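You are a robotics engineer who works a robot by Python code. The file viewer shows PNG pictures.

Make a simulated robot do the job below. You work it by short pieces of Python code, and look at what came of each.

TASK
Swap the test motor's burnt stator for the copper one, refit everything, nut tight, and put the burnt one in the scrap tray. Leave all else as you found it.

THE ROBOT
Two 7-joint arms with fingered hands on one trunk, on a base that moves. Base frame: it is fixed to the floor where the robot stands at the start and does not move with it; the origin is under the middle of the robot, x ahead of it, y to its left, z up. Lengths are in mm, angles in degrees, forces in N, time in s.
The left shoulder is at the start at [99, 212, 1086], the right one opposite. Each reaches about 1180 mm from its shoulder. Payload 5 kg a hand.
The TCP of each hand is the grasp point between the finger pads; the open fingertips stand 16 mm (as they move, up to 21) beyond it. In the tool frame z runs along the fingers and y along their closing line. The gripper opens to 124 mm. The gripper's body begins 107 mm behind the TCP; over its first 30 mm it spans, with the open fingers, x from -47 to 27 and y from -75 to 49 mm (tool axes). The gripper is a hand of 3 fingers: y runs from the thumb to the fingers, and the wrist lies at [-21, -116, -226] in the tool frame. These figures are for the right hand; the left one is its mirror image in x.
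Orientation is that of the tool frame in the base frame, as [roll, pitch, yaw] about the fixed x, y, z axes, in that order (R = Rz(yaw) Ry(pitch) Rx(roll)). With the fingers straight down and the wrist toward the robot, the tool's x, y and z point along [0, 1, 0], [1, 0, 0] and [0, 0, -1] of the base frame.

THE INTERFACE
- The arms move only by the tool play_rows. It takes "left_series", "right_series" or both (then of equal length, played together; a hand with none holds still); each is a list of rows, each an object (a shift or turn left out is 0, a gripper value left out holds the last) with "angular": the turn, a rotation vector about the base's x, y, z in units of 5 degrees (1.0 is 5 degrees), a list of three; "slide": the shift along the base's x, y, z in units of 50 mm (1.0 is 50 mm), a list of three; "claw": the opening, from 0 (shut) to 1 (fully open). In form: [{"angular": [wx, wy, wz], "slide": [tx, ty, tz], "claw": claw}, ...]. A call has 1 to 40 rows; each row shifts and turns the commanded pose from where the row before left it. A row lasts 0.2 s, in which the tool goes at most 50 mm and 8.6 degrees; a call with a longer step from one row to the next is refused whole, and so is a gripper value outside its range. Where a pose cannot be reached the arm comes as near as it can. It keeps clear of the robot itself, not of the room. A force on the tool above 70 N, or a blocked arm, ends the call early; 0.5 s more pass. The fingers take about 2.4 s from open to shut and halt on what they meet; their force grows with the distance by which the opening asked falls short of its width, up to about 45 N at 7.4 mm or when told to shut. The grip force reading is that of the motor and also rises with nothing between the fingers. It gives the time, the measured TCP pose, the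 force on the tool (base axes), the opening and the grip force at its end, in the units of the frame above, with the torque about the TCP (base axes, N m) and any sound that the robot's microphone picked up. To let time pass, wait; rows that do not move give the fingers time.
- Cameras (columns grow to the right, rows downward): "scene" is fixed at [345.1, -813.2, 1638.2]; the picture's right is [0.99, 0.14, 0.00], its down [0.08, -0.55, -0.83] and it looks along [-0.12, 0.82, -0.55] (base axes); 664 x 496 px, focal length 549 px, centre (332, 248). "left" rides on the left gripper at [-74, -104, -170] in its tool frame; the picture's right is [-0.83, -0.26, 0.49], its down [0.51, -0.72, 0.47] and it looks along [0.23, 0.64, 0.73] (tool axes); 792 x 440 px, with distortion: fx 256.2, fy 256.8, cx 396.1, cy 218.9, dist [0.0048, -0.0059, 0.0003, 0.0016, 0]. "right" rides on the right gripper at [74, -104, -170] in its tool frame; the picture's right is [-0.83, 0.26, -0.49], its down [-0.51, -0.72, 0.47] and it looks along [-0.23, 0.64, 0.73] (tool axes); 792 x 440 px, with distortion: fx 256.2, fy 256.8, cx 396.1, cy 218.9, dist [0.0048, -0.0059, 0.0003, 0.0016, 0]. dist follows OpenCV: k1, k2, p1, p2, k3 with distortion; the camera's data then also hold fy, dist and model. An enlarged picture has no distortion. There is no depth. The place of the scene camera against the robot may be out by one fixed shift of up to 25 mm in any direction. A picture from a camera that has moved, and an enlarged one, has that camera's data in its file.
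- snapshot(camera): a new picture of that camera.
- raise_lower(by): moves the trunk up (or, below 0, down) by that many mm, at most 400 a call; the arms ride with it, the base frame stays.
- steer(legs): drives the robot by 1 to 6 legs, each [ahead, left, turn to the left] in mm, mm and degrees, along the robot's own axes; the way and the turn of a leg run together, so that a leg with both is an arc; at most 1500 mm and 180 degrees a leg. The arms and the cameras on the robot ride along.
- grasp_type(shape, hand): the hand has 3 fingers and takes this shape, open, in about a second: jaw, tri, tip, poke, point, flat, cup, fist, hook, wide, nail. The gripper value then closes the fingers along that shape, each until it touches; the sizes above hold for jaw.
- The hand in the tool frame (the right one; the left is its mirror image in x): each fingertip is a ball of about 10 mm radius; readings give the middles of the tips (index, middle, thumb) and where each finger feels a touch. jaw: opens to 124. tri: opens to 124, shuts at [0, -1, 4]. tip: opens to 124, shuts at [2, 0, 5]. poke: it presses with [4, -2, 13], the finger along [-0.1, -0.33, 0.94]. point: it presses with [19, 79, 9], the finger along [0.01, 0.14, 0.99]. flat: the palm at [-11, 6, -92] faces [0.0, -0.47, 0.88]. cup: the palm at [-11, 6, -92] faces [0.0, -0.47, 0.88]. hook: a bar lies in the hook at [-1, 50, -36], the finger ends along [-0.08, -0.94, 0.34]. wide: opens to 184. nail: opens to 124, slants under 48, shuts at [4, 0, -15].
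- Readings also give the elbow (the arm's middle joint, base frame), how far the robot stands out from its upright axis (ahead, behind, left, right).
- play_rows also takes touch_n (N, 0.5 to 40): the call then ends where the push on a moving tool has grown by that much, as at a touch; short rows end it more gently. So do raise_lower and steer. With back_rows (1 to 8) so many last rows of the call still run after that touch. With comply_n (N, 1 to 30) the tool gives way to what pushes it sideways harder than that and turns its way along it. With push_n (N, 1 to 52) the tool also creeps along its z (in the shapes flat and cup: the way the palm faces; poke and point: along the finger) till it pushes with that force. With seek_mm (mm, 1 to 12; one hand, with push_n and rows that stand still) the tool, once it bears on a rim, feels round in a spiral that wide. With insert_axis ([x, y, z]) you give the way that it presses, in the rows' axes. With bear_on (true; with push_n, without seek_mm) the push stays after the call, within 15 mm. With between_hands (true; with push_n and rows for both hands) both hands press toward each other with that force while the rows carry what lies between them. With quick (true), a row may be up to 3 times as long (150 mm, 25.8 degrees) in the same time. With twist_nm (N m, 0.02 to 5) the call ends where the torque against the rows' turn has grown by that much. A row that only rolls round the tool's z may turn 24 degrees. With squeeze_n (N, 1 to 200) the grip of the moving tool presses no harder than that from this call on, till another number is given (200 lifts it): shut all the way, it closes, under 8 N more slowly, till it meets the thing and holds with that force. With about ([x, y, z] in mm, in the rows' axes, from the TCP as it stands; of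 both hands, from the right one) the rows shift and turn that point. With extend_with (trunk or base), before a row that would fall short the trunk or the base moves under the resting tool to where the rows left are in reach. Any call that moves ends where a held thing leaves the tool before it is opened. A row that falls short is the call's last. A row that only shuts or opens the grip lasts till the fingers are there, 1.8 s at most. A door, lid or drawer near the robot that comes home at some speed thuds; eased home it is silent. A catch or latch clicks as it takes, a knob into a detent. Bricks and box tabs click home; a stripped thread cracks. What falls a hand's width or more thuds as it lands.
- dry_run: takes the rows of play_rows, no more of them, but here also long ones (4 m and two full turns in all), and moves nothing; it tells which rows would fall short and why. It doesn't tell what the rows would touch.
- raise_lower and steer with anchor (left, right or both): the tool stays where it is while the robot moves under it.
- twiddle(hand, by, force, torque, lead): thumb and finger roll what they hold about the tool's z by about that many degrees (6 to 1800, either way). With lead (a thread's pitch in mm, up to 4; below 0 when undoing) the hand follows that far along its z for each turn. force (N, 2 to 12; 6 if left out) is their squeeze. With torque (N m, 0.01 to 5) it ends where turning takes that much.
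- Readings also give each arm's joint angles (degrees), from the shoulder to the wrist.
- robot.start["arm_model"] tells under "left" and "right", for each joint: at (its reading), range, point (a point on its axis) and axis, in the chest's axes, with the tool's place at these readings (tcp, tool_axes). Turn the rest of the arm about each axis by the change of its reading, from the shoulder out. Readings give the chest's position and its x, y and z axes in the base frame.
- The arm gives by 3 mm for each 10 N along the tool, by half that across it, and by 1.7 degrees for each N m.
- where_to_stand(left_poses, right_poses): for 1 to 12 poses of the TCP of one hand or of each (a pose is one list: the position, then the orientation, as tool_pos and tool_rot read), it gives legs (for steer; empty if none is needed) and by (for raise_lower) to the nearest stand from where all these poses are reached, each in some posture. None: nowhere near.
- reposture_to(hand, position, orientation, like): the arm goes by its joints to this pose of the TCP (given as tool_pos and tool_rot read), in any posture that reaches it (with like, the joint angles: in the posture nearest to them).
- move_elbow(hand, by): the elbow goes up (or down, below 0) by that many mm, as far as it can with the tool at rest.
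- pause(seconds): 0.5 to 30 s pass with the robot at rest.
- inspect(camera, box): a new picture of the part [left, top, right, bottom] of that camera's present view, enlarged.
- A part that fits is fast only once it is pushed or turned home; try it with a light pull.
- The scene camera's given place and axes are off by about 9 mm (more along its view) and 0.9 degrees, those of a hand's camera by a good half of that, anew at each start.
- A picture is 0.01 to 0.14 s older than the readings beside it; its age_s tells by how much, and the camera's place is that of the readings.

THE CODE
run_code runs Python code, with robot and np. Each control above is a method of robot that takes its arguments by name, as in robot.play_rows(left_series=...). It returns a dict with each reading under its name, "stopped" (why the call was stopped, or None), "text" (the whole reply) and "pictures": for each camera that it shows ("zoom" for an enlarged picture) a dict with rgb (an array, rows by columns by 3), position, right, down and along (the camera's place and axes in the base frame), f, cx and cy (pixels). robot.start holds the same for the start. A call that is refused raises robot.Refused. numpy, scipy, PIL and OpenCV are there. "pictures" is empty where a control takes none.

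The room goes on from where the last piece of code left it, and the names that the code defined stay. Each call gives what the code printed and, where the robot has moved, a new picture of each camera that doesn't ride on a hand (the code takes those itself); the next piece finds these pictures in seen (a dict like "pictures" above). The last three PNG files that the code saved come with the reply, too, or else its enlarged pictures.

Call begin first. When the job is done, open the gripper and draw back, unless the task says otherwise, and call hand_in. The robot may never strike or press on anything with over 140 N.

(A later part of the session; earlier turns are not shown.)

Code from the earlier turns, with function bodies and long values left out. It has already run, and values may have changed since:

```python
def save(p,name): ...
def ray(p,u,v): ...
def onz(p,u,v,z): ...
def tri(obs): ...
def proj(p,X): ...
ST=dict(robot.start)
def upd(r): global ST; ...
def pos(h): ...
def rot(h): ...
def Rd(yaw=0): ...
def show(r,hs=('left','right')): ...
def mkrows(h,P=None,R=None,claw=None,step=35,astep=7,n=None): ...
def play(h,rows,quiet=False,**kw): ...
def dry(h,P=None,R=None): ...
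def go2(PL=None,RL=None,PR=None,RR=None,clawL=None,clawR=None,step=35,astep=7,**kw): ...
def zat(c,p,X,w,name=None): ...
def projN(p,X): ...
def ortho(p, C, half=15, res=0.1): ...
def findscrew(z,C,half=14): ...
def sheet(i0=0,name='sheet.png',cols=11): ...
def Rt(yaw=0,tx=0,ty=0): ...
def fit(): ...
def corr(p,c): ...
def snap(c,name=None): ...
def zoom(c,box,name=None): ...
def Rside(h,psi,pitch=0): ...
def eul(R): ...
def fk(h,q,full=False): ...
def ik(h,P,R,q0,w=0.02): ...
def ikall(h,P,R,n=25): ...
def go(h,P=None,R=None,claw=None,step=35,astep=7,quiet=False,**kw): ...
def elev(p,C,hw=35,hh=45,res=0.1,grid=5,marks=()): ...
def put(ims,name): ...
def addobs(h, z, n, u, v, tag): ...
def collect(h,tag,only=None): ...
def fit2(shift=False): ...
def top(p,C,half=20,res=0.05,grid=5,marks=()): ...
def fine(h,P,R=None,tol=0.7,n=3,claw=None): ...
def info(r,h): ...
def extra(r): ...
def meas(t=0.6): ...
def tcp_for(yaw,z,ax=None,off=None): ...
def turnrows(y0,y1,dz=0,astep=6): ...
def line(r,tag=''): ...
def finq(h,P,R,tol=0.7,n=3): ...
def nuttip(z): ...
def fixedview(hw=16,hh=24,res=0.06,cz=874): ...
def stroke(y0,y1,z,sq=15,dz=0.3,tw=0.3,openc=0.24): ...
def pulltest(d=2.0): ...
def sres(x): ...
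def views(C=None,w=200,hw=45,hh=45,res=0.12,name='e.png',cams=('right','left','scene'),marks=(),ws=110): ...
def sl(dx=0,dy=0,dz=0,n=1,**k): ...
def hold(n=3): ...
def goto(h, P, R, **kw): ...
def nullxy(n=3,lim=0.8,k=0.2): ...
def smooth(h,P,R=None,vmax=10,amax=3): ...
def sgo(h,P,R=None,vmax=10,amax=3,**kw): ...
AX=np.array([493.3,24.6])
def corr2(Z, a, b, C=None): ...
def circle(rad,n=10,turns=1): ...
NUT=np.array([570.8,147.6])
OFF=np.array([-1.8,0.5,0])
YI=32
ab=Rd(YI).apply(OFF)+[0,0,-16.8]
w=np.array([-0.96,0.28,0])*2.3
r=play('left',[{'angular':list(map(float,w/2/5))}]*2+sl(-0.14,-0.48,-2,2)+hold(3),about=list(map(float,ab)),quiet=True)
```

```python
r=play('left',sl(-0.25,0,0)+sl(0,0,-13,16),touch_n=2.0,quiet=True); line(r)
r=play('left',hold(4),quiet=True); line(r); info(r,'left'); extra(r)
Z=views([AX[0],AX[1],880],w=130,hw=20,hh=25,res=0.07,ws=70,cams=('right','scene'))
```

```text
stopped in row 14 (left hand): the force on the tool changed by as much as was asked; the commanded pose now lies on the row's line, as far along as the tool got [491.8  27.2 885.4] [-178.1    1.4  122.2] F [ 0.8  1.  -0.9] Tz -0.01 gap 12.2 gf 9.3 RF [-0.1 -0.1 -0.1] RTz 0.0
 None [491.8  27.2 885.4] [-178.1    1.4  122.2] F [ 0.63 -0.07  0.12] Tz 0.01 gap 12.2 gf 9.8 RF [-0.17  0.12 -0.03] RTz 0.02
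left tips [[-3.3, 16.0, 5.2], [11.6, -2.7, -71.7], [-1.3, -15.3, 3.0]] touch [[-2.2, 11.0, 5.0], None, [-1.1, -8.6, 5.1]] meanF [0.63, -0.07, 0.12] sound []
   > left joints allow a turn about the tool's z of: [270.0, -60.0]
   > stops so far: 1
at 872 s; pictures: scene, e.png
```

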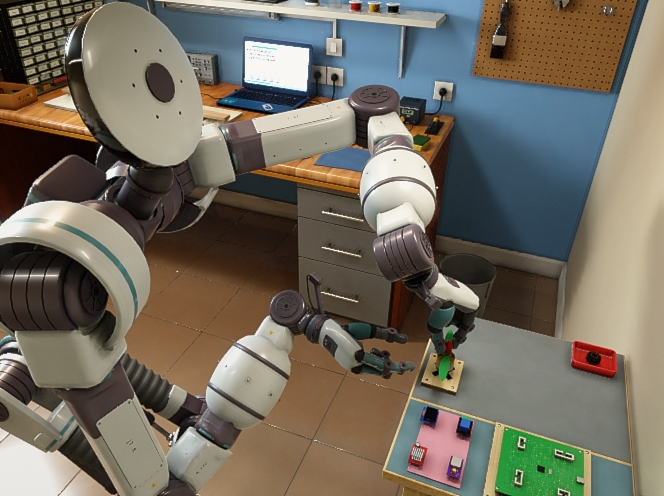

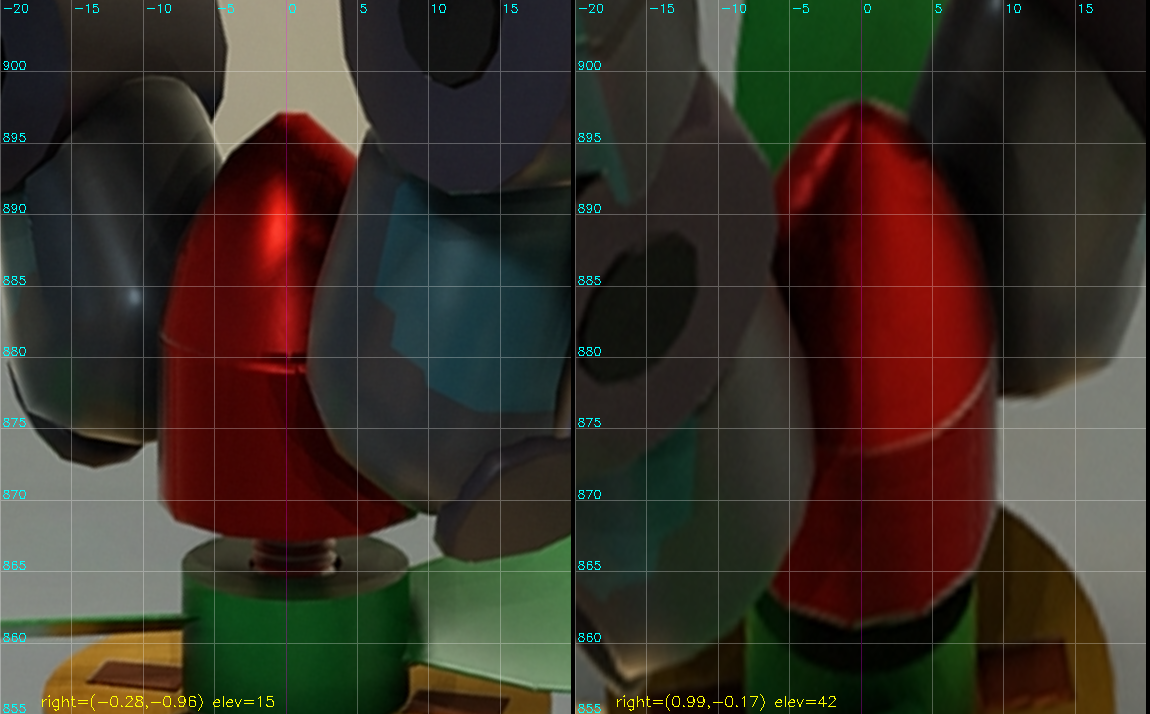

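```python
PR=snap('right'); u,v=proj(PR,[AX[0],AX[1],875]); BOX=[int(u-54),int(v-30),int(u+54),int(v+30)]
ZREF=zoom('right',BOX)
def nuttip(z):
    C=np.array([AX[0],AX[1],895.]); im=elev(z,C,12,20,0.05,grid=1000).astype(int)
    m=(im[...,0]>1.8*im[...,1])&(im[...,0]>1.8*im[...,2])&(im[...,0]>25)
    m=m[:,240-60:240+60]; k=np.where(m.sum(1)>8)[0]
    return round(895+20-k[0]*0.05,2) if len(k) else None
q,im0=fixedview(cz=878); print(nuttip(q))
r=play('left',hold(4),push_n=2,quiet=True); line(r)
for i in range(5):
    ab=rot('left').apply([-1.8,0.5,16.8])
    r=play('left',[{'angular':[0,0,-0.75]}]*8+hold(3),about=list(map(float,ab)),push_n=2,twist_nm=0.12,quiet=True); line(r); extra(r) if r['stopped'] else None
    if r['stopped']: break
    nullxy(1,1.5,k=0.2)
q,im=fixedview(cz=878); print(nuttip(q)); info(ST,'left')
Z=views([AX[0],AX[1],880],w=130,hw=20,hh=25,res=0.07,ws=70,cams=('right','scene'))
```

```text
897.05
 None [491.7  27.2 885.1] [-178.2    1.4  122.2] F [ 0.33 -0.3   1.13] Tz 0.05 gap 12.2 gf 9.6 RF [ 0.09 -0.02  0.23] RTz -0.02
 None [492.2  26.8 885.2] [-178.4    1.4   92.2] F [1.1  0.25 2.53] Tz 0.06 gap 12.2 gf 10.0 RF [0.14 0.37 0.07] RTz 0.03
 None [493.3  28.1 884.9] [-178.     1.2   62.1] F [1.3  0.97 2.09] Tz 0.03 gap 12.1 gf 9.9 RF [-0.22 -0.13 -0.12] RTz -0.01
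null None [493.3  28.1 884.9] [-178.     1.2   62.1] F [1.4  0.81 2.38] Tz -0.03 gap 12.1 gf 10.0 RF [ 0.02  0.   -0.24] RTz 0.02
 None [495.6  25.7 884.9] [-178.     1.3   32. ] F [0.51 1.8  2.3 ] Tz 0.0 gap 12.0 gf 9.9 RF [0.05 0.08 0.28] RTz -0.01
null None [495.7  25.8 885. ] [-178.     1.3   32. ] F [1.05 0.5  0.8 ] Tz 0.02 gap 12.0 gf 10.4 RF [-0.05  0.01  0.15] RTz 0.01
 None [495.3  26.6 884.7] [-178.2    1.6    2.3] F [2.15 0.75 1.8 ] Tz 0.0 gap 12.0 gf 10.1 RF [ 0.16  0.35 -0.07] RTz 0.02
null None [495.4  26.7 884.7] [-178.3    1.6    2.3] F [1.15 0.21 0.88] Tz 0.0 gap 12.0 gf 10.0 RF [ 0.03  0.06 -0.25] RTz 0.0
 None [496.   24.5 884.1] [-178.1    1.5  -27.9] F [ 0.2  -1.09  1.47] Tz 0.01 gap 12.0 gf 10.2 RF [-0.02  0.06  0.15] RTz 0.0
896.55
left tips [[-3.2, 15.6, 4.9], [11.6, -2.7, -71.7], [-0.9, -15.6, 2.9]] touch [[-2.2, 10.1, 3.7], None, [-0.5, -7.8, 4.3]] meanF [0.2, -1.09, 1.47] sound []
at 889 s; pictures: scene, e.png
```

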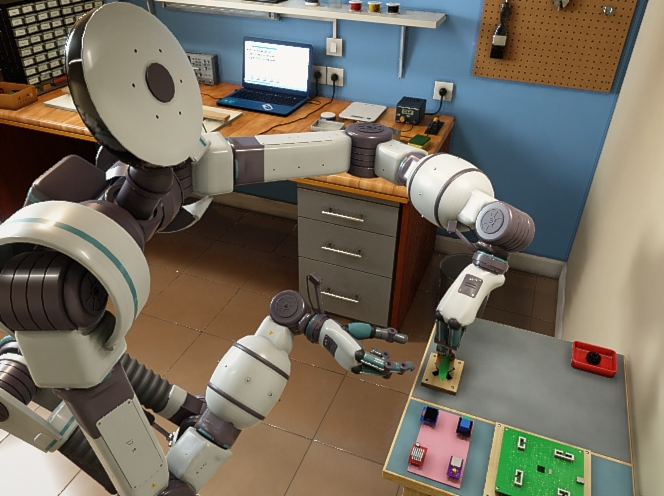

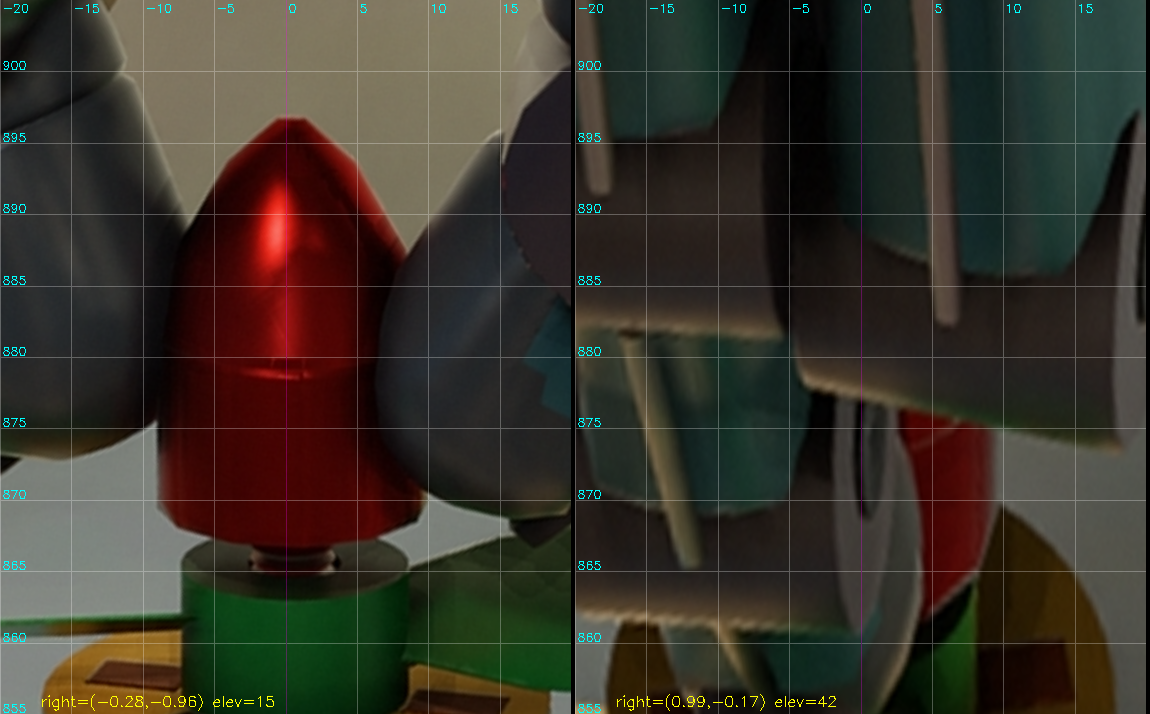

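```python
r=play('left',sl(0,0,2.5,3)+hold(4),quiet=True); line(r)
q,im=fixedview(cz=878); print(nuttip(q))
r=play('left',sl(0,0,-1.8,2)+hold(3),quiet=True); line(r)
```

```text
None [497.3  25.8 884.8] [-178.1    1.5  -27.9] F [ 2.71 -0.16 -3.44] Tz 0.01 gap 11.8 gf 10.0 RF [ 0.18 -0.28 -0.28] RTz -0.02
896.8
 None [497.3  25.8 884.5] [-178.1    1.4  -27.9] F [ 2.71  0.   -0.45] Tz 0.02 gap 11.8 gf 10.0 RF [-0.16 -0.16 -0.24] RTz 0.02
at 891 s; pictures: scene, 1125_zoom.png
```

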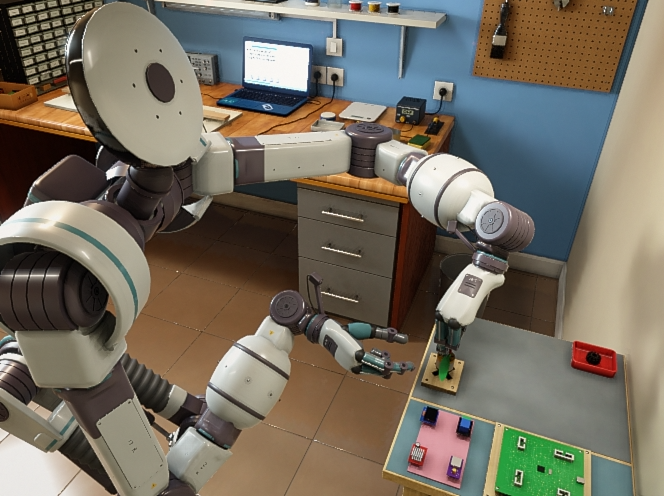

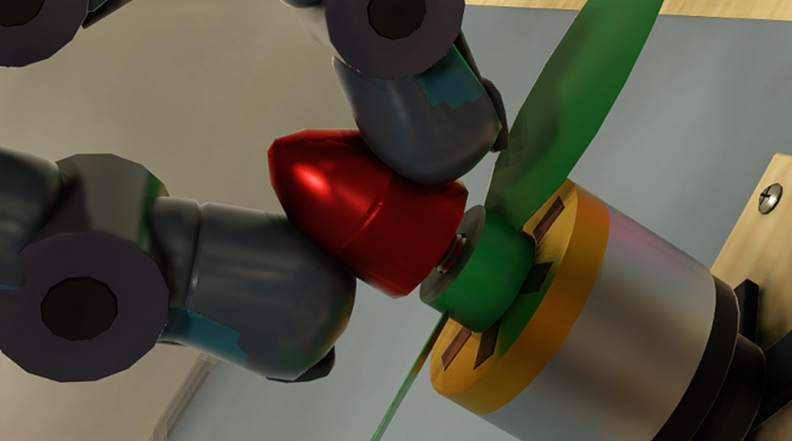

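```python
OFF=np.array([-1.2,0.0,0]); AX=np.array([493.4,24.8]); TIP=896.6
play('left',[{'claw':0.17},{'claw':0.24},{},{}],quiet=True)
r=play('left',mkrows('left',tcp_for(-115,887),Rd(-115),n=2),quiet=True)
r=play('left',turnrows(-115,-55,0,astep=8),quiet=True); line(r)
def cwstroke(z,y0=28,y1=-57,sq=12,tw=0.12):
    play('left',[{'claw':0.24},{}],quiet=True)
    cur=ST['left_tool_rot'][2]-90
    if abs(cur-y0)>2: play('left',turnrows(cur,y0,z-pos('left')[2],astep=8)+hold(2),quiet=True)
    e=tcp_for(y0,z)-pos('left')
    if np.linalg.norm(e)>1.2 or np.degrees((Rd(y0)*rot('left').inv()).magnitude())>0.7: play('left',mkrows('left',tcp_for(y0,z),Rd(y0),n=1)+hold(2),quiet=True)
    r=play('left',[{'claw':0.0},{}],squeeze_n=sq,quiet=True)
    r=play('left',turnrows(y0,y1,-0.25,astep=5)+hold(3),twist_nm=tw,quiet=True); line(r,'turned')
    return r
ims=[]
for i in range(12):
    r=cwstroke(TIP-13.3)
    q,im=fixedview(cz=876); t=nuttip(q); print('tip',t); ims.append(im)
    if t is not None and abs(t-TIP)<0.8: TIP=t
    else: TIP-=0.236
    if r['stopped']: break
put([ims[0],ims[len(ims)//2],ims[-1]],'e.png')
```

```text
None [496.1  26.7 889.2] [-179.8   -0.1   35.1] F [ 1.  -1.1 -0.7] Tz -0.06 gap 27.2 gf 0.0 RF [ 0.7 -0.3  0.6] RTz -0.01
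turned None [496.1  24.5 882.2] [-179.9   -0.3   33.2] F [-0.51 -0.67 -0.17] Tz 0.04 gap 14.3 gf 12.2 RF [-0.06 -0.17 -0.34] RTz 0.01
tip 896.5
turned None [496.2  25.  883.6] [179.9  -0.3  33.2] F [ 0.99 -1.27  0.14] Tz 0.0 gap 12.3 gf 6.1 RF [-0.03 -0.06  0.14] RTz 0.0
tip 896.25
turned None [496.   25.4 881.6] [179.9  -0.4  33.3] F [-0.25 -2.54 -0.24] Tz 0.04 gap 15.6 gf 11.8 RF [-0.31 -0.08 -0.14] RTz 0.0
tip 896.0
turned None [495.7  25.5 882.9] [-179.8   -0.2   32.8] F [-0.52  2.61  0.14] Tz 0.01 gap 14.0 gf 11.8 RF [-0.16  0.25 -0.21] RTz 0.0
tip 895.75
turned None [495.8  25.7 880.8] [179.8  -0.3  33.1] F [1.64 2.94 0.85] Tz 0.01 gap 12.8 gf 11.7 RF [-0.01 -0.08 -0.25] RTz 0.02
tip 895.55
turned None [496.   25.  881.7] [-179.7   -0.1   33.1] F [ 0.67 -0.48 -0.25] Tz 0.02 gap 12.8 gf 11.7 RF [ 0.04  0.21 -0.09] RTz 0.0
tip 895.4
turned None [495.7  26.  881.3] [-179.9   -0.2   33. ] F [ 3.53  0.24 -0.12] Tz 0.01 gap 12.4 gf 12.0 RF [ 0.09 -0.15  0.26] RTz 0.04
tip 895.15
turned None [495.8  25.5 881. ] [-179.9   -0.3   33.4] F [ 0.17  1.08 -0.97] Tz 0.04 gap 17.4 gf 12.3 RF [-0.08 -0.03  0.46] RTz -0.02
tip 894.85
turned None [495.3  24.8 880.1] [180.    0.   32.7] F [ 2.17  0.57 -0.08] Tz 0.01 gap 14.4 gf 12.3 RF [ 0.18  0.23 -0.15] RTz 0.01
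tip 894.45
turned None [494.8  25.8 880.7] [-179.9   -0.2   33. ] F [2.38 3.12 0.  ] Tz 0.0 gap 12.3 gf 12.4 RF [-0.01  0.24  0.28] RTz 0.01
tip 894.35
turned None [494.4  26.  881.5] [-179.8   -0.4   33.1] F [-0.47 -0.4   0.1 ] Tz 0.02 gap 13.6 gf 12.2 RF [-0.15  0.08  0.  ] RTz 0.01
tip 894.1
turned None [494.7  24.8 878.6] [180.   -0.2  33.4] F [ 2.25  1.67 -0.14] Tz -0.01 gap 17.9 gf 11.6 RF [0.11 0.26 0.09] RTz -0.04
tip 893.95
at 1030 s; pictures: scene, e.png
```

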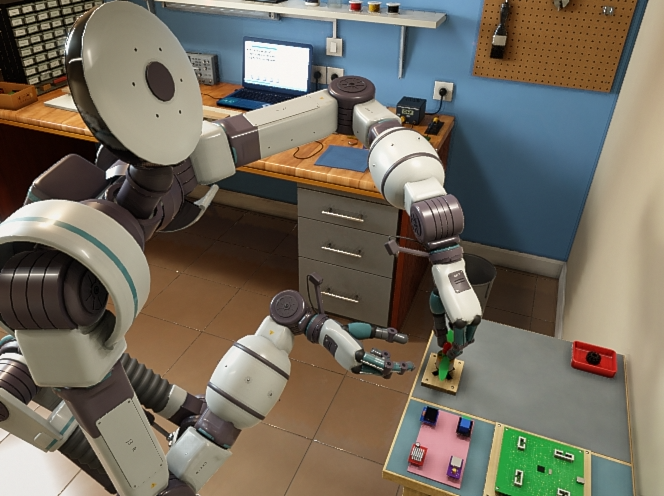

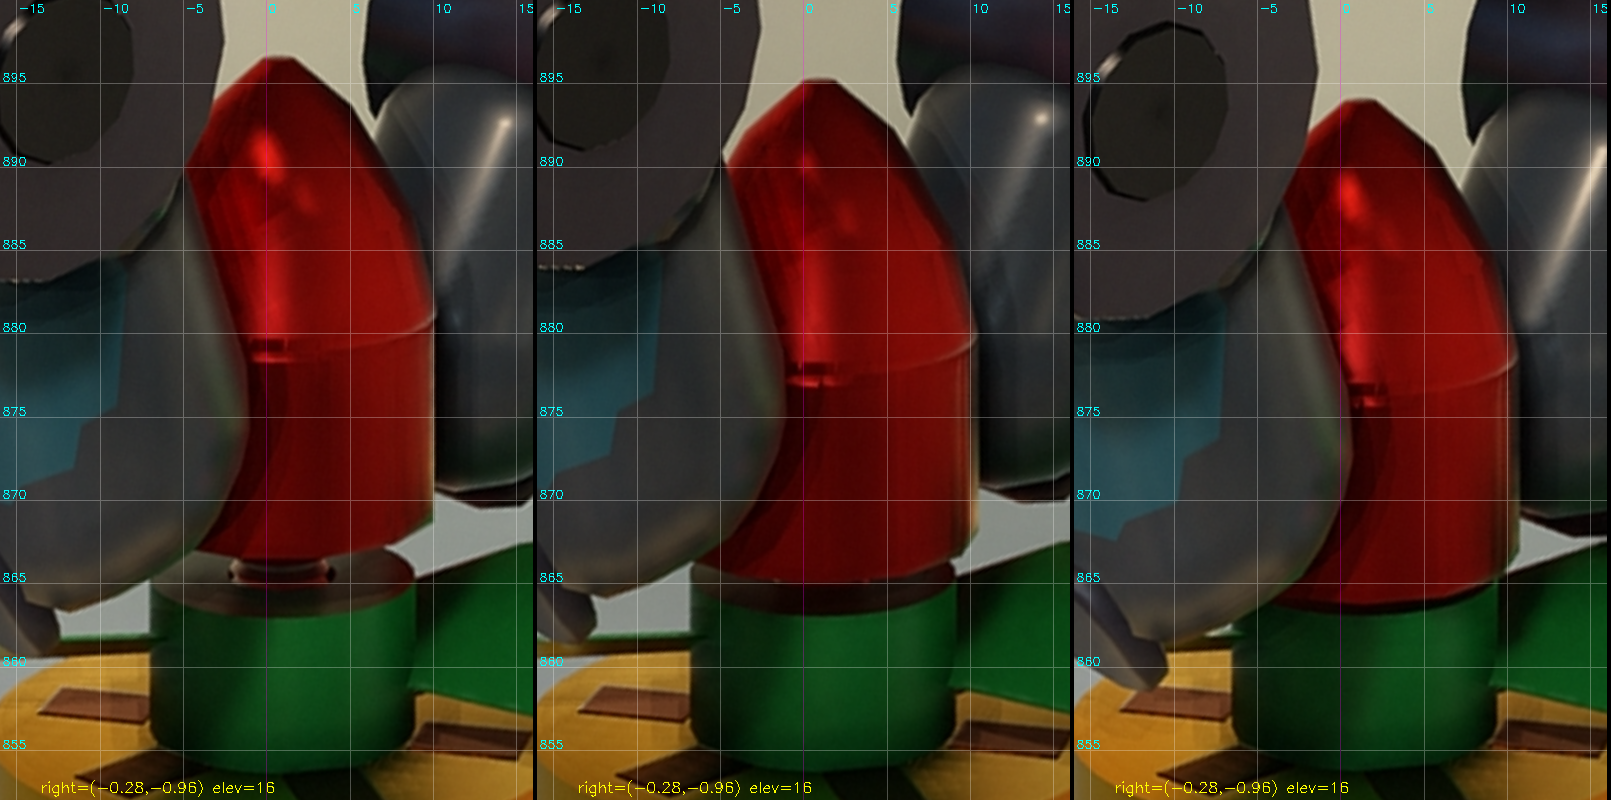

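```python
def regrip(z,y0,sq):
    play('left',[{'claw':0.24},{}],quiet=True)
    cur=ST['left_tool_rot'][2]-90
    if abs(cur-y0)>2: play('left',turnrows(cur,y0,z-pos('left')[2],astep=8)+hold(2),quiet=True)
    e=tcp_for(y0,z)-pos('left')
    if np.linalg.norm(e)>1.2 or np.degrees((Rd(y0)*rot('left').inv()).magnitude())>0.7: play('left',mkrows('left',tcp_for(y0,z),Rd(y0),n=1)+hold(2),quiet=True)
    r=play('left',[{'claw':0.0}]+hold(4),squeeze_n=sq,quiet=True); line(r,'grip'); nullxy(2,1.5,0.2)
def chunks(y0,y1,step,tw,astep=3):
    y=y0
    while y>y1+1:
        r=play('left',turnrows(y,y-step,-step/360,astep=astep),twist_nm=tw,quiet=True); y-=step
        print('  yaw',round(r['left_tool_rot'][2]-90,1),'T',r['left_torque'],'F',r['left_contact_force'],'gf',r['left_grasp_force'],'tipx',r['left_fingertips'][0][0],r['left_fingertips'][2][0],r['stopped'] or '')
        if r['stopped'] or abs(r['left_torque'][2])>tw: extra(r); return True
    return False
ims=[]
for k in range(4):
    regrip(879.3,28,20)
    done=chunks(28,-56,14,0.13)
    q,im=fixedview(cz=876); print('tip',nuttip(q)); ims.append(im)
    if done: break
put(ims[-3:],'e.png')
```

```text
grip None [493.8  26.1 878.5] [-179.8   -0.4  118.3] F [-0.41 -0.36 -0.16] Tz 0.06 gap 15.0 gf 17.9 RF [-0.01 -0.13 -0.14] RTz -0.01
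  yaw 14.1 T [0.02, 0.01, 0.02] F [-0.8, 2.5, -0.5] gf 19.3 tipx -3.9 0.5 
  yaw 0.2 T [0.0, 0.0, 0.0] F [-2.7, -0.2, 0.5] gf 19.9 tipx -2.6 0.4 
  yaw -14.0 T [0.02, -0.03, 0.04] F [-1.0, 2.2, 0.5] gf 19.7 tipx -2.6 -1.4 
  yaw -27.9 T [-0.01, -0.05, 0.01] F [-0.8, 1.5, -0.3] gf 19.9 tipx -3.5 -1.4 
  yaw -41.9 T [-0.05, -0.01, 0.01] F [-1.6, 0.3, 0.6] gf 20.6 tipx -3.5 -1.2 
  yaw -55.9 T [-0.04, -0.05, 0.02] F [1.9, 0.6, -0.9] gf 20.0 tipx -2.7 -1.2 
tip 893.65
grip None [492.8  26.2 878.2] [-179.9    0.1  117.9] F [0.54 0.31 0.01] Tz 0.07 gap 15.8 gf 19.7 RF [-0.12  0.02 -0.01] RTz -0.01
  yaw 14.1 T [0.02, -0.04, 0.02] F [1.5, 1.1, -0.1] gf 20.0 tipx -3.2 0.0 
  yaw 0.1 T [-0.04, -0.03, 0.01] F [0.5, 0.5, 0.4] gf 20.1 tipx -3.2 0.0 
  yaw -14.1 T [0.01, -0.02, 0.0] F [-0.3, 2.7, 0.8] gf 19.6 tipx -3.2 -0.7 
  yaw -27.9 T [-0.01, -0.03, -0.02] F [-0.7, 2.3, 1.0] gf 20.2 tipx -3.2 -2.1 
  yaw -42.0 T [-0.03, -0.08, 0.03] F [2.6, 0.5, -1.8] gf 19.5 tipx -3.2 -2.0 
  yaw -55.9 T [-0.03, 0.0, 0.02] F [2.7, -0.7, -1.6] gf 20.4 tipx -3.2 -0.4 
tip 893.55
grip None [494.2  25.4 878.2] [-179.7   -0.2  118.3] F [0.15 0.27 0.01] Tz 0.04 gap 17.2 gf 20.2 RF [-0.05  0.03  0.02] RTz -0.02
  yaw 14.2 T [0.03, -0.02, 0.0] F [0.2, 2.2, -0.1] gf 20.1 tipx -2.1 0.0 
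  yaw 0.2 T [0.0, -0.14, 0.03] F [-1.5, 4.3, 4.5] gf 20.4 tipx -3.7 -1.1 
  yaw -13.7 T [0.02, 0.01, 0.06] F [-2.4, 5.9, 1.0] gf 19.9 tipx -3.7 -2.9 
  yaw -27.8 T [-0.03, -0.04, 0.04] F [-3.0, -4.0, 0.5] gf 19.9 tipx -2.9 -0.9 
  yaw -41.8 T [-0.02, -0.02, 0.16] F [-5.5, -3.0, -0.7] gf 19.7 tipx -2.9 -4.5 
   > left joints allow a turn about the tool's z of: [200.0, -140.0]
   > stops so far: 1
tip None
at 1079 s; pictures: scene, e.png
```

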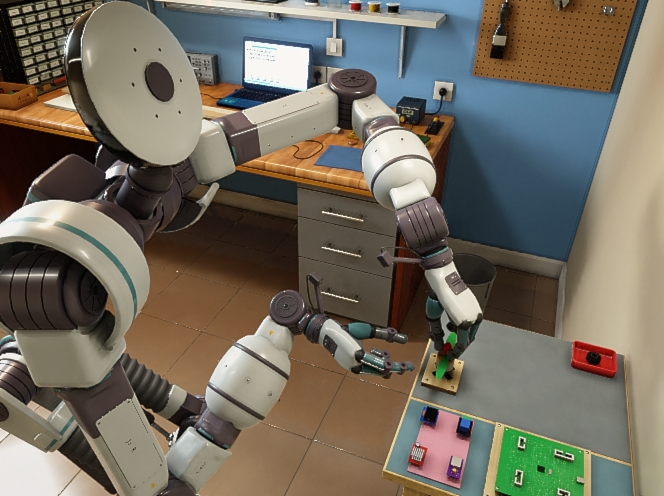

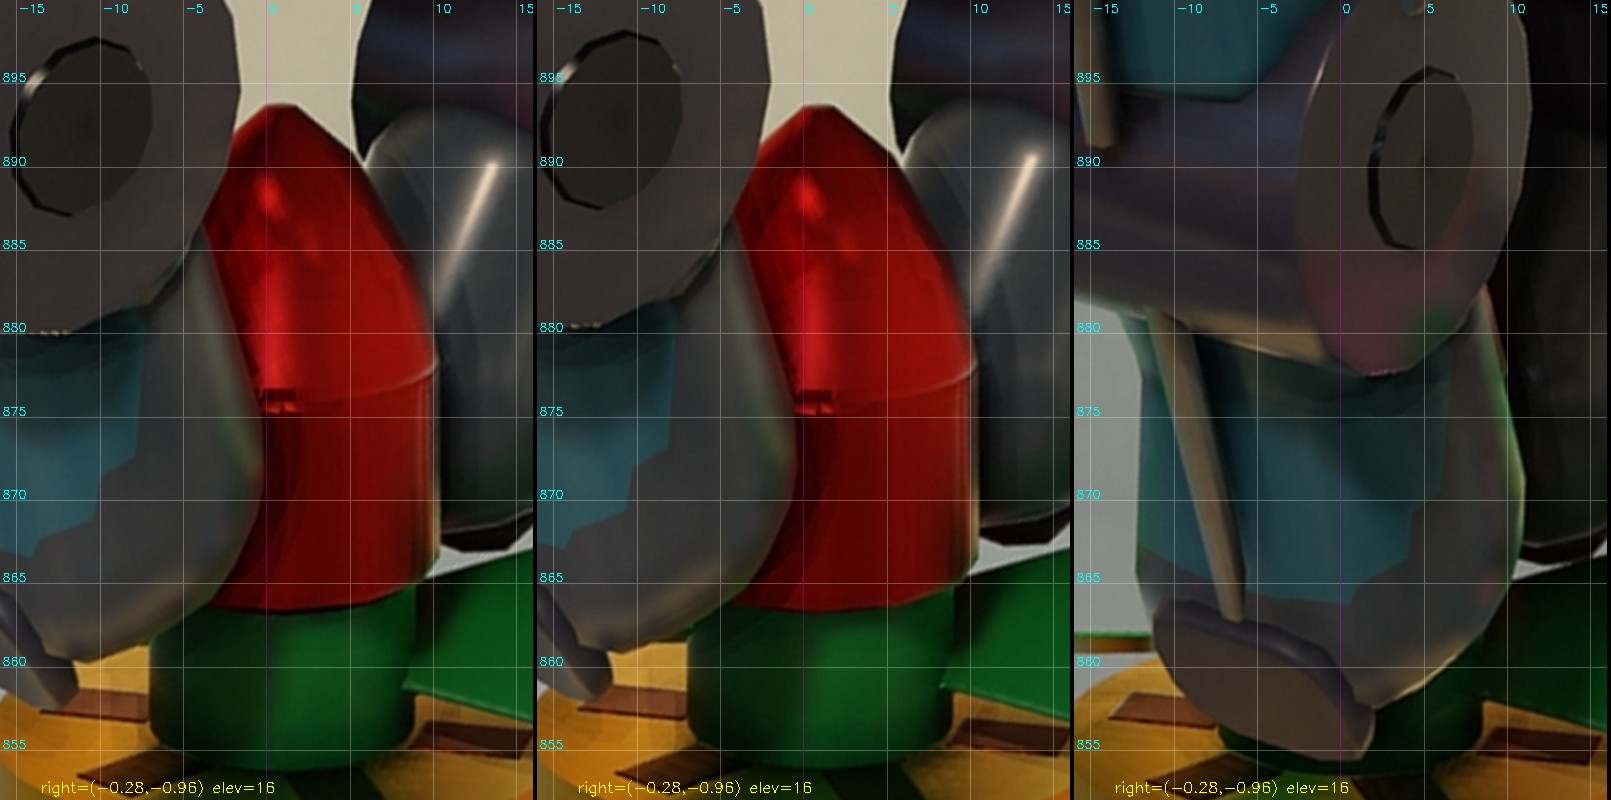

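```python
def meanT(n=6):
    T=[]
    for i in range(n):
        r=upd(robot.pause(seconds=0.5)); T.append(r['left_torque'])
    print('   T',np.mean(T,0).round(3),'F',r['left_mean force'],'gf',r['left_grasp_force'],'yaw',round(r['left_tool_rot'][2]-90,1),r['left_fingertips'][0],r['left_fingertips'][2],r.get('left_touch'))
    return np.mean(T,0)
meanT()
def facets(name=None):
    play('left',[{'claw':0.36},{}],quiet=True)
    cur=ST['left_tool_rot'][2]-90
    play('left',sl(0,0,884-pos('left')[2])+turnrows(cur,30,0,astep=8)+hold(3),quiet=True)
    u,v=proj(ZREF,[AX[0],AX[1],868]); 
    q,im=fixedview(hw=12,hh=12,res=0.04,cz=869)
    im2=np.clip(im.astype(float)*1.8,0,255).astype(np.uint8)
    print('tip',nuttip(q))
    return im2
F0=facets(); put([F0],'e.png')
```

```text
T [-0.02  0.01  0.15] F [-7.66, -4.22, 0.35] gf 20.2 yaw -41.6 [-2.9, 14.0, 4.0] [-1.5, -16.2, 3.1] [[-1.6, 7.1, 3.7], None, [2.0, -10.2, 2.9]]
tip 893.0
at 1087 s; pictures: scene, e.png
```

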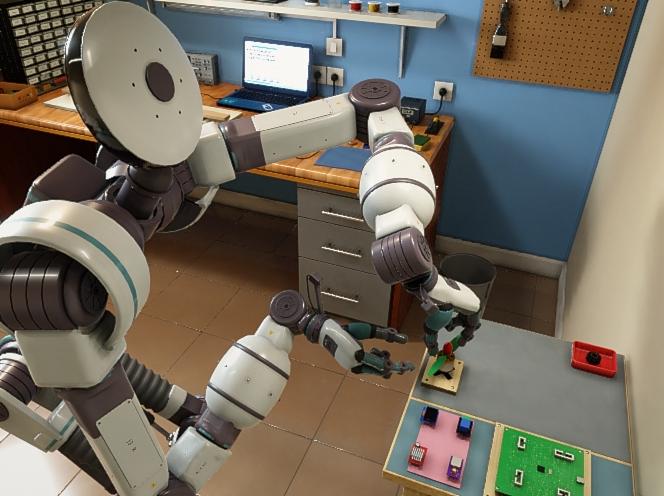

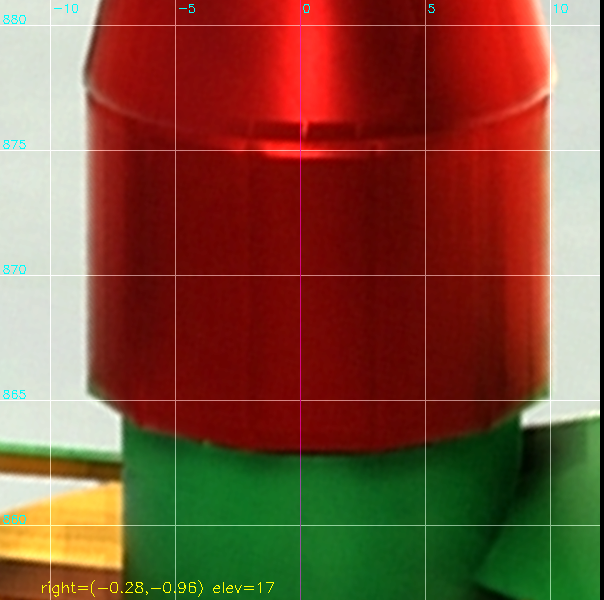

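```python
def propview(name='o1.png'):
    S=snap('scene'); z=zat('scene',S,[AX[0],AX[1],860],110); p=snap('left'); z2=zat('left',p,[AX[0],AX[1],860],380)
    put([top(z,[AX[0],AX[1],861],85,0.25,20),top(z2,[AX[0],AX[1],861],85,0.25,20)],name)
propview()
```

```text
at 1087 s; pictures: o1.png
```

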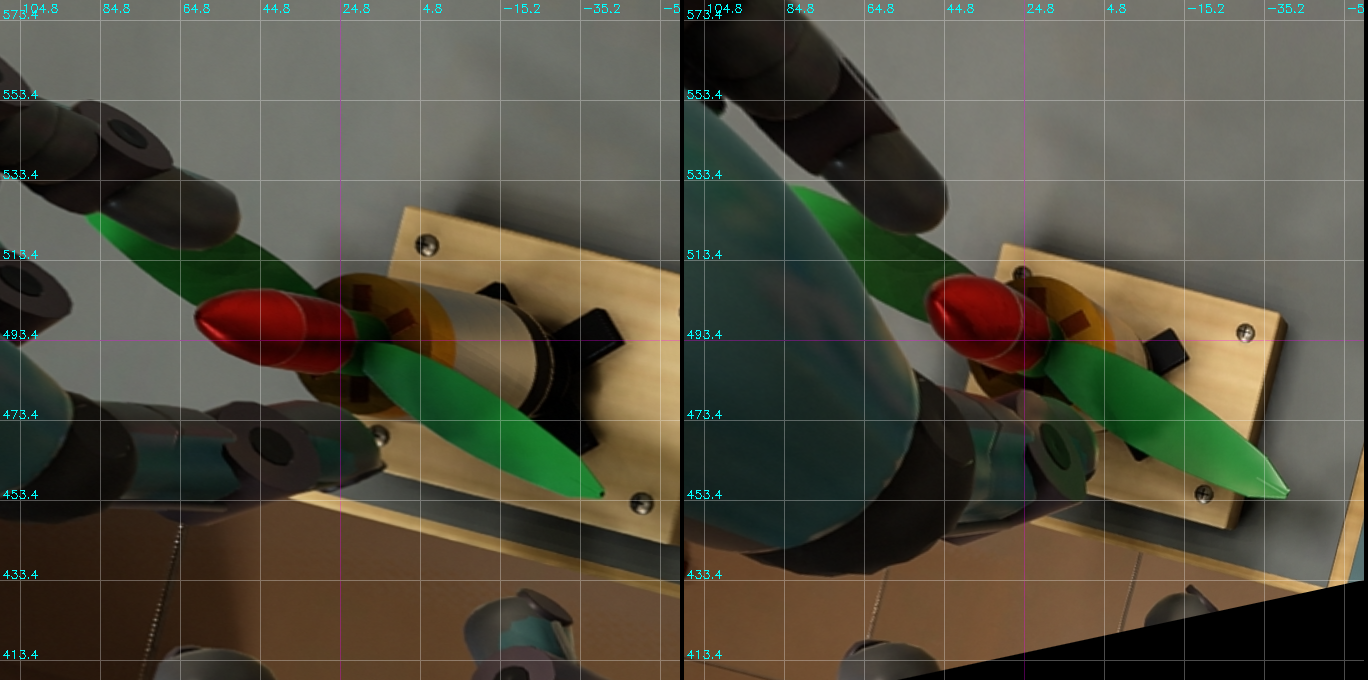

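```python
play('left',turnrows(30,0,0,astep=8)+hold(2),quiet=True)
r=goto('left',tcp_for(0,879.0),Rd(0),claw=0.24); line(r)
r=play('left',[{'claw':0.0}]+hold(4),squeeze_n=15,quiet=True); line(r,'grip'); nullxy(3,1.0,0.2)
r=play('left',[{'claw':0.0}]+hold(4),squeeze_n=32,quiet=True); line(r,'grip'); nullxy(3,1.2,0.2)
y=0; T=meanT(4)
for i in range(12):
    r=play('left',turnrows(y,y-3,0,astep=1.5),twist_nm=0.3,quiet=True); y-=3
    if r['stopped']: print(r['stopped'])
    for l in r['text'].split('\n'):
        if any(w in l for w in ('sound','click','crack','heard')): print(l)
    T=meanT(3)
    if T[2]>0.27 or r['stopped']: break
    nullxy(1,3.0,0.15)
```

```text
None [493.2  27.2 875.9] [-179.8   -0.1   90. ] F [0.07 0.26 0.22] Tz -0.01 gap 28.5 gf 0.0 RF [0.3  0.09 0.03] RTz 0.03
grip None [493.8  26.2 876.7] [180.   -0.1  90. ] F [ 1.68 -0.63 -0.07] Tz 0.0 gap 11.1 gf 14.8 RF [0.09 0.01 0.21] RTz -0.03
null None [493.8  26.2 876.7] [180.   -0.1  90. ] F [ 2.23 -0.71 -0.24] Tz -0.02 gap 11.1 gf 15.0 RF [ 0.08  0.14 -0.14] RTz -0.02
null None [493.9  25.9 876.6] [-179.9   -0.1   89.9] F [1.5  1.33 0.47] Tz -0.01 gap 10.9 gf 14.8 RF [0.   0.11 0.13] RTz 0.0
null None [493.7  25.9 876.6] [180.   -0.1  89.9] F [ 2.38  0.87 -0.1 ] Tz -0.04 gap 10.4 gf 14.9 RF [-0.1  -0.24  0.17] RTz 0.01
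grip None [493.9  26.4 876.6] [180.   -0.1  89.9] F [1.41 0.51 0.35] Tz -0.06 gap 9.8 gf 22.5 RF [-0.16 -0.24 -0.02] RTz -0.03
null None [495.1  24.7 877.4] [179.7   0.1  89.8] F [ 1.36  0.45 -0.05] Tz -0.13 gap 8.5 gf 32.4 RF [-0.07  0.08 -0.06] RTz -0.03
null None [495.2  24.7 877.4] [179.7   0.1  89.6] F [ 2.56 -4.9  -0.44] Tz -0.12 gap 8.1 gf 31.4 RF [ 0.05 -0.08 -0.17] RTz 0.01
null None [495.4  24.6 877.3] [179.7   0.1  89.6] F [-0.93 -3.46 -0.04] Tz -0.16 gap 8.1 gf 31.2 RF [-0.04 -0.04  0.42] RTz 0.04
   T [ 0.02 -0.03  0.01] F [0.05, 1.13, 0.27] gf 14.3 yaw -0.1 [-2.3, 15.1, 5.7] [-2.8, -16.7, 4.4] [[-2.6, 8.9, 6.2], None, [-2.3, -8.9, 2.5]]
   T [-0.03 -0.06  0.03] F [-0.38, -2.84, -1.16] gf 31.9 yaw -3.0 [-3.8, 14.1, 5.2] [-0.5, -16.3, 3.3] [[-1.9, 8.2, 5.1], None, [-1.8, -8.9, 2.8]]
   T [-0.01 -0.07 -0.02] F [-0.44, -0.49, -2.58] gf 31.8 yaw -6.1 [-2.7, 13.5, 4.7] [-0.3, -15.8, 2.4] [[-2.5, 7.8, 4.9], None, [-1.0, -8.7, 1.2]]
   T [-0.02 -0.07  0.03] F [-1.51, -0.21, -3.08] gf 32.4 yaw -9.2 [-2.7, 13.5, 4.7] [-1.0, -17.6, 2.5] [[-3.2, 8.0, 4.5], None, [-0.9, -9.2, 2.3]]
   T [ 0.01 -0.08  0.05] F [0.68, -1.22, 0.18] gf 31.6 yaw -12.0 [-4.4, 14.8, 5.6] [-1.3, -15.7, 3.2] [[-3.7, 9.4, 5.3], None, [-2.2, -9.1, 3.1]]
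   T [-0.02 -0.07  0.1 ] F [-0.91, -0.26, 0.16] gf 32.4 yaw -14.9 [-2.7, 14.9, 5.6] [-1.1, -16.3, 2.2] [[-4.2, 9.3, 4.9], None, [-1.0, -8.9, 3.1]]
   T [ 0.01 -0.06  0.15] F [-0.58, -0.21, -0.4] gf 31.9 yaw -18.0 [-3.3, 14.9, 6.0] [-1.1, -16.3, 2.2] [[-4.7, 9.8, 4.8], None, [-2.1, -8.4, 2.8]]
   T [-0.   -0.07  0.18] F [-1.08, -0.27, -0.36] gf 32.3 yaw -20.7 [-3.3, 14.9, 6.0] [-1.1, -16.3, 2.2] [[-4.3, 9.1, 4.6], None, [-2.8, -9.0, 3.0]]
   T [-0.01 -0.05  0.17] F [-1.18, -0.36, -0.21] gf 32.0 yaw -23.9 [-3.3, 14.9, 6.0] [-1.1, -16.3, 2.2] [[-4.9, 7.8, 5.7], None, [-1.8, -8.7, 2.5]]
   T [-0.02 -0.06  0.23] F [-1.3, -0.99, -0.12] gf 31.6 yaw -26.6 [-3.5, 15.3, 6.2] [-0.8, -15.8, 3.1] [[-3.5, 10.0, 5.4], None, [-0.9, -8.5, 2.8]]
   T [-0.04 -0.1   0.23] F [-1.04, -1.01, -0.02] gf 32.2 yaw -29.7 [-3.5, 15.3, 6.2] [-1.7, -17.1, 3.1] [[-4.8, 9.2, 6.5], None, [-1.8, -8.9, 2.2]]
   T [-0.1  -0.03  0.01] F [-5.89, -11.17, -0.03] gf 31.8 yaw -33.5 [-3.5, 11.6, 4.9] [0.7, -15.4, 2.9] [[-0.7, 6.8, 5.5], None, [2.6, -8.7, 2.1]]
null None [491.9  21.5 875.8] [179.6   0.3  56.5] F [-4.18 -8.99  0.17] Tz -0.03 gap 7.9 gf 32.2 RF [-0.05  0.19 -0.16] RTz 0.0
   T [-0.05 -0.   -0.02] F [-2.13, -13.83, -0.37] gf 0.1 yaw -36.5 [-2.8, 9.4, 4.1] [-10.6, 1.9, -2.0] None
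null None [494.1  18.2 879.2] [179.6   0.1  53.7] F [ -0.3  -13.12   1.53] Tz 0.0 gap 2.0 gf 31.7 RF [ 0.   -0.12  0.27] RTz 0.03
at 1136 s; pictures: scene
```

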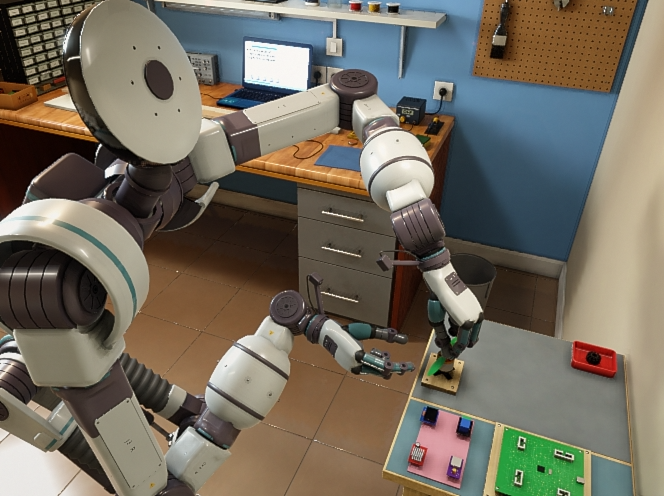

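```python
r=meas(); line(r); info(r,'left')
Z=views([AX[0],AX[1],875],w=150,hw=30,hh=30,res=0.11,name='e0.png')
r=play('left',sl(0,-4,1.5,3)+hold(3),quiet=True); line(r); info(r,'left')
r=play('left',sl(0,-3,35,10)+hold(2),touch_n=5,quiet=True); line(r)
Z=views([AX[0],AX[1],865],w=150,hw=30,hh=35,res=0.11)
```

```text
None [494.1  18.2 879.2] [179.6   0.3  53.6] F [  2.43 -12.17   0.  ] Tz 0.01 gap 1.7 gf 32.5 RF [-0.12  0.19 -0.15] RTz 0.0
left tips [[-3.3, 10.9, 5.2], [11.3, -3.6, -69.6], [-10.4, 4.9, -1.5]] touch None meanF [2.43, -12.17, 0.0] sound []
 None [493.4  18.1 878.9] [179.7   0.1  53.8] F [ 1.49 -6.16 -1.64] Tz -0.01 gap 1.7 gf 32.1 RF [ 0.08  0.27 -0.14] RTz 0.01
left tips [[-2.7, 9.3, 5.0], [12.2, -2.2, -70.7], [-10.4, 4.9, -1.5]] touch None meanF [1.49, -6.16, -1.64] sound []
 stopped in row 4 (left hand): the held thing left the tool; the commanded pose is now the measured one [493.6  16.2 887.9] [179.7   0.1  53.8] F [-0.4 -3.8  1.8] Tz 0.02 gap 0.7 gf 32.2 RF [0.2 0.6 0. ] RTz -0.02
at 1139 s; pictures: scene, e0.png, e.png
```

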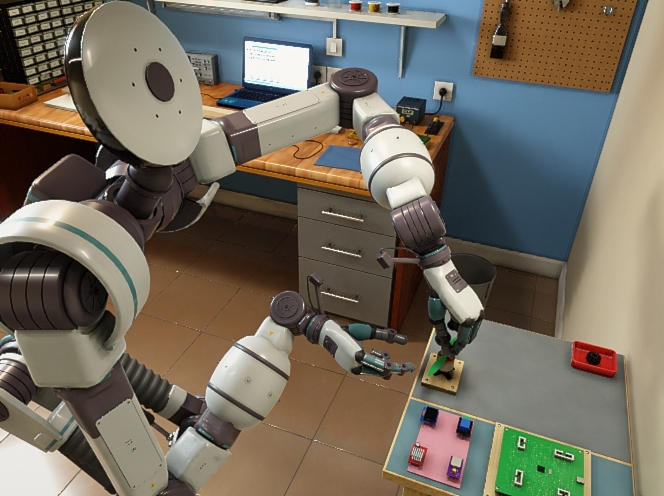

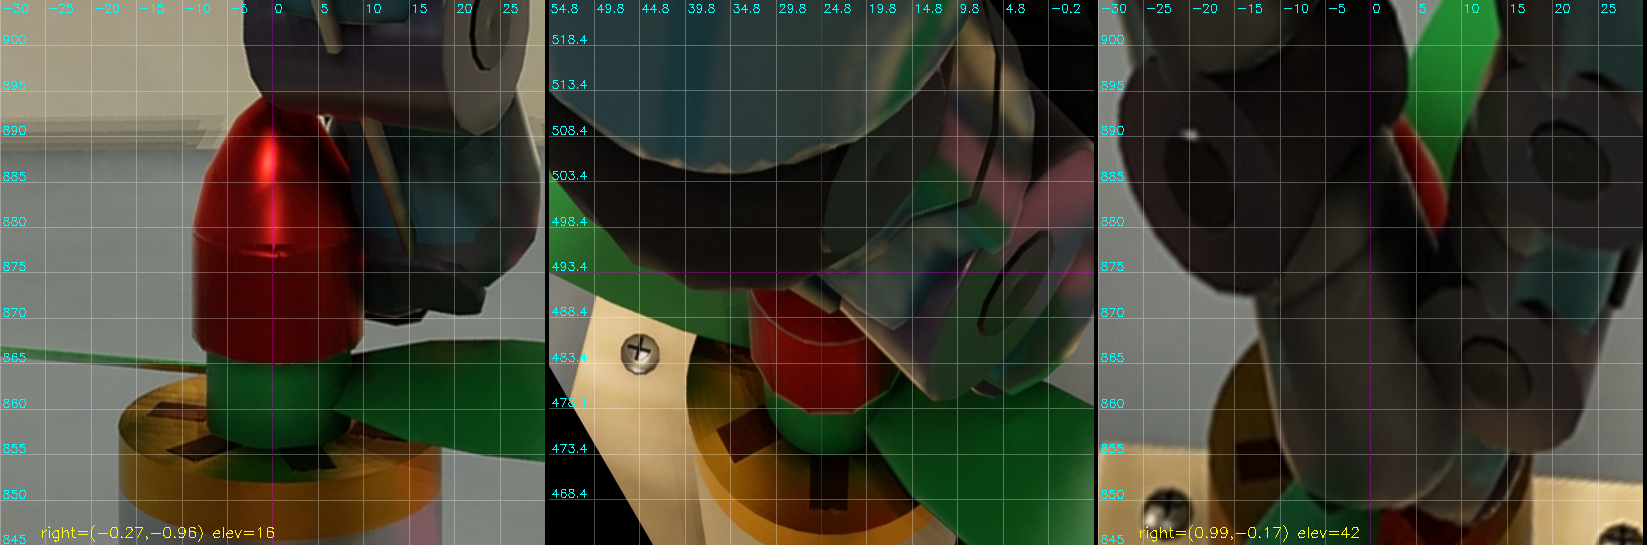

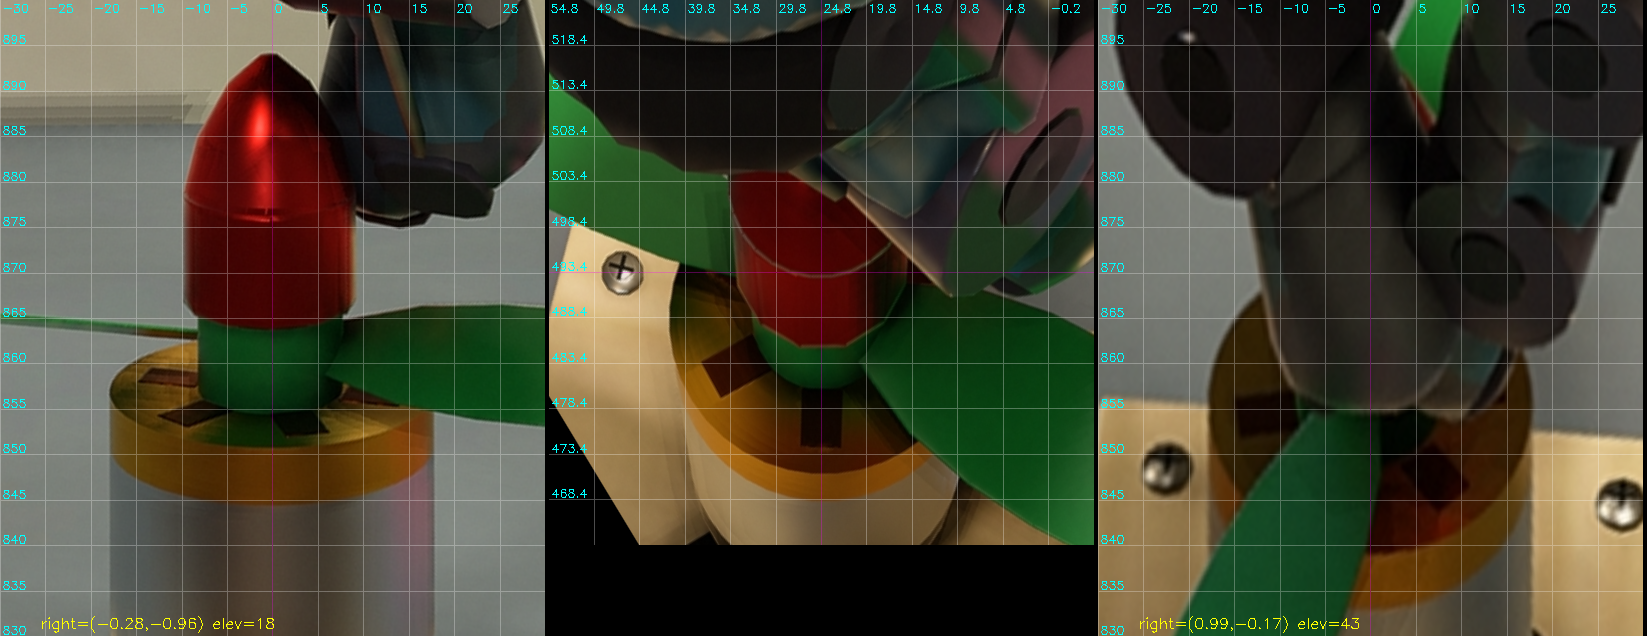

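```python
r=play('left',sl(0,-3,35,8)+hold(2),quiet=True); line(r)
if pos('left')[2]<915: r=go('left',[493,14,922],step=8)
r=upd(robot.grasp_type(shape='tri',hand='left'))
r=play('left',[{'claw':0.26}]+hold(4),quiet=True); print(r['left_fingertips'])
OFF=np.array([0.2,2.0,0])
r=goto('left',tcp_for(-10,920),Rd(-10)); line(r)
propview()
q,im=fixedview(hw=12,hh=12,res=0.04,cz=869); F1=np.clip(im.astype(float)*1.3,0,255).astype(np.uint8); put([F0,F1],'e.png'); print(nuttip(q))
```

```text
None [493.   14.4 919.1] [179.8   0.   53.9] F [-0.27  0.04  0.16] Tz -0.04 gap 0.7 gf 32.5 RF [0.01 0.19 0.24] RTz 0.02
[[-11.7, 25.5, 4.9], [12.7, 26.3, 4.9], [-0.1, -27.2, 2.5]]
 None [490.2  23.5 919. ] [-179.8    0.    80. ] F [ 0.07 -0.22 -0.07] Tz 0.0 gap 32.1 gf 0.1 RF [-0.17 -0.05  0.03] RTz 0.0
896.05
at 1148 s; pictures: scene, o1.png, e.png
```

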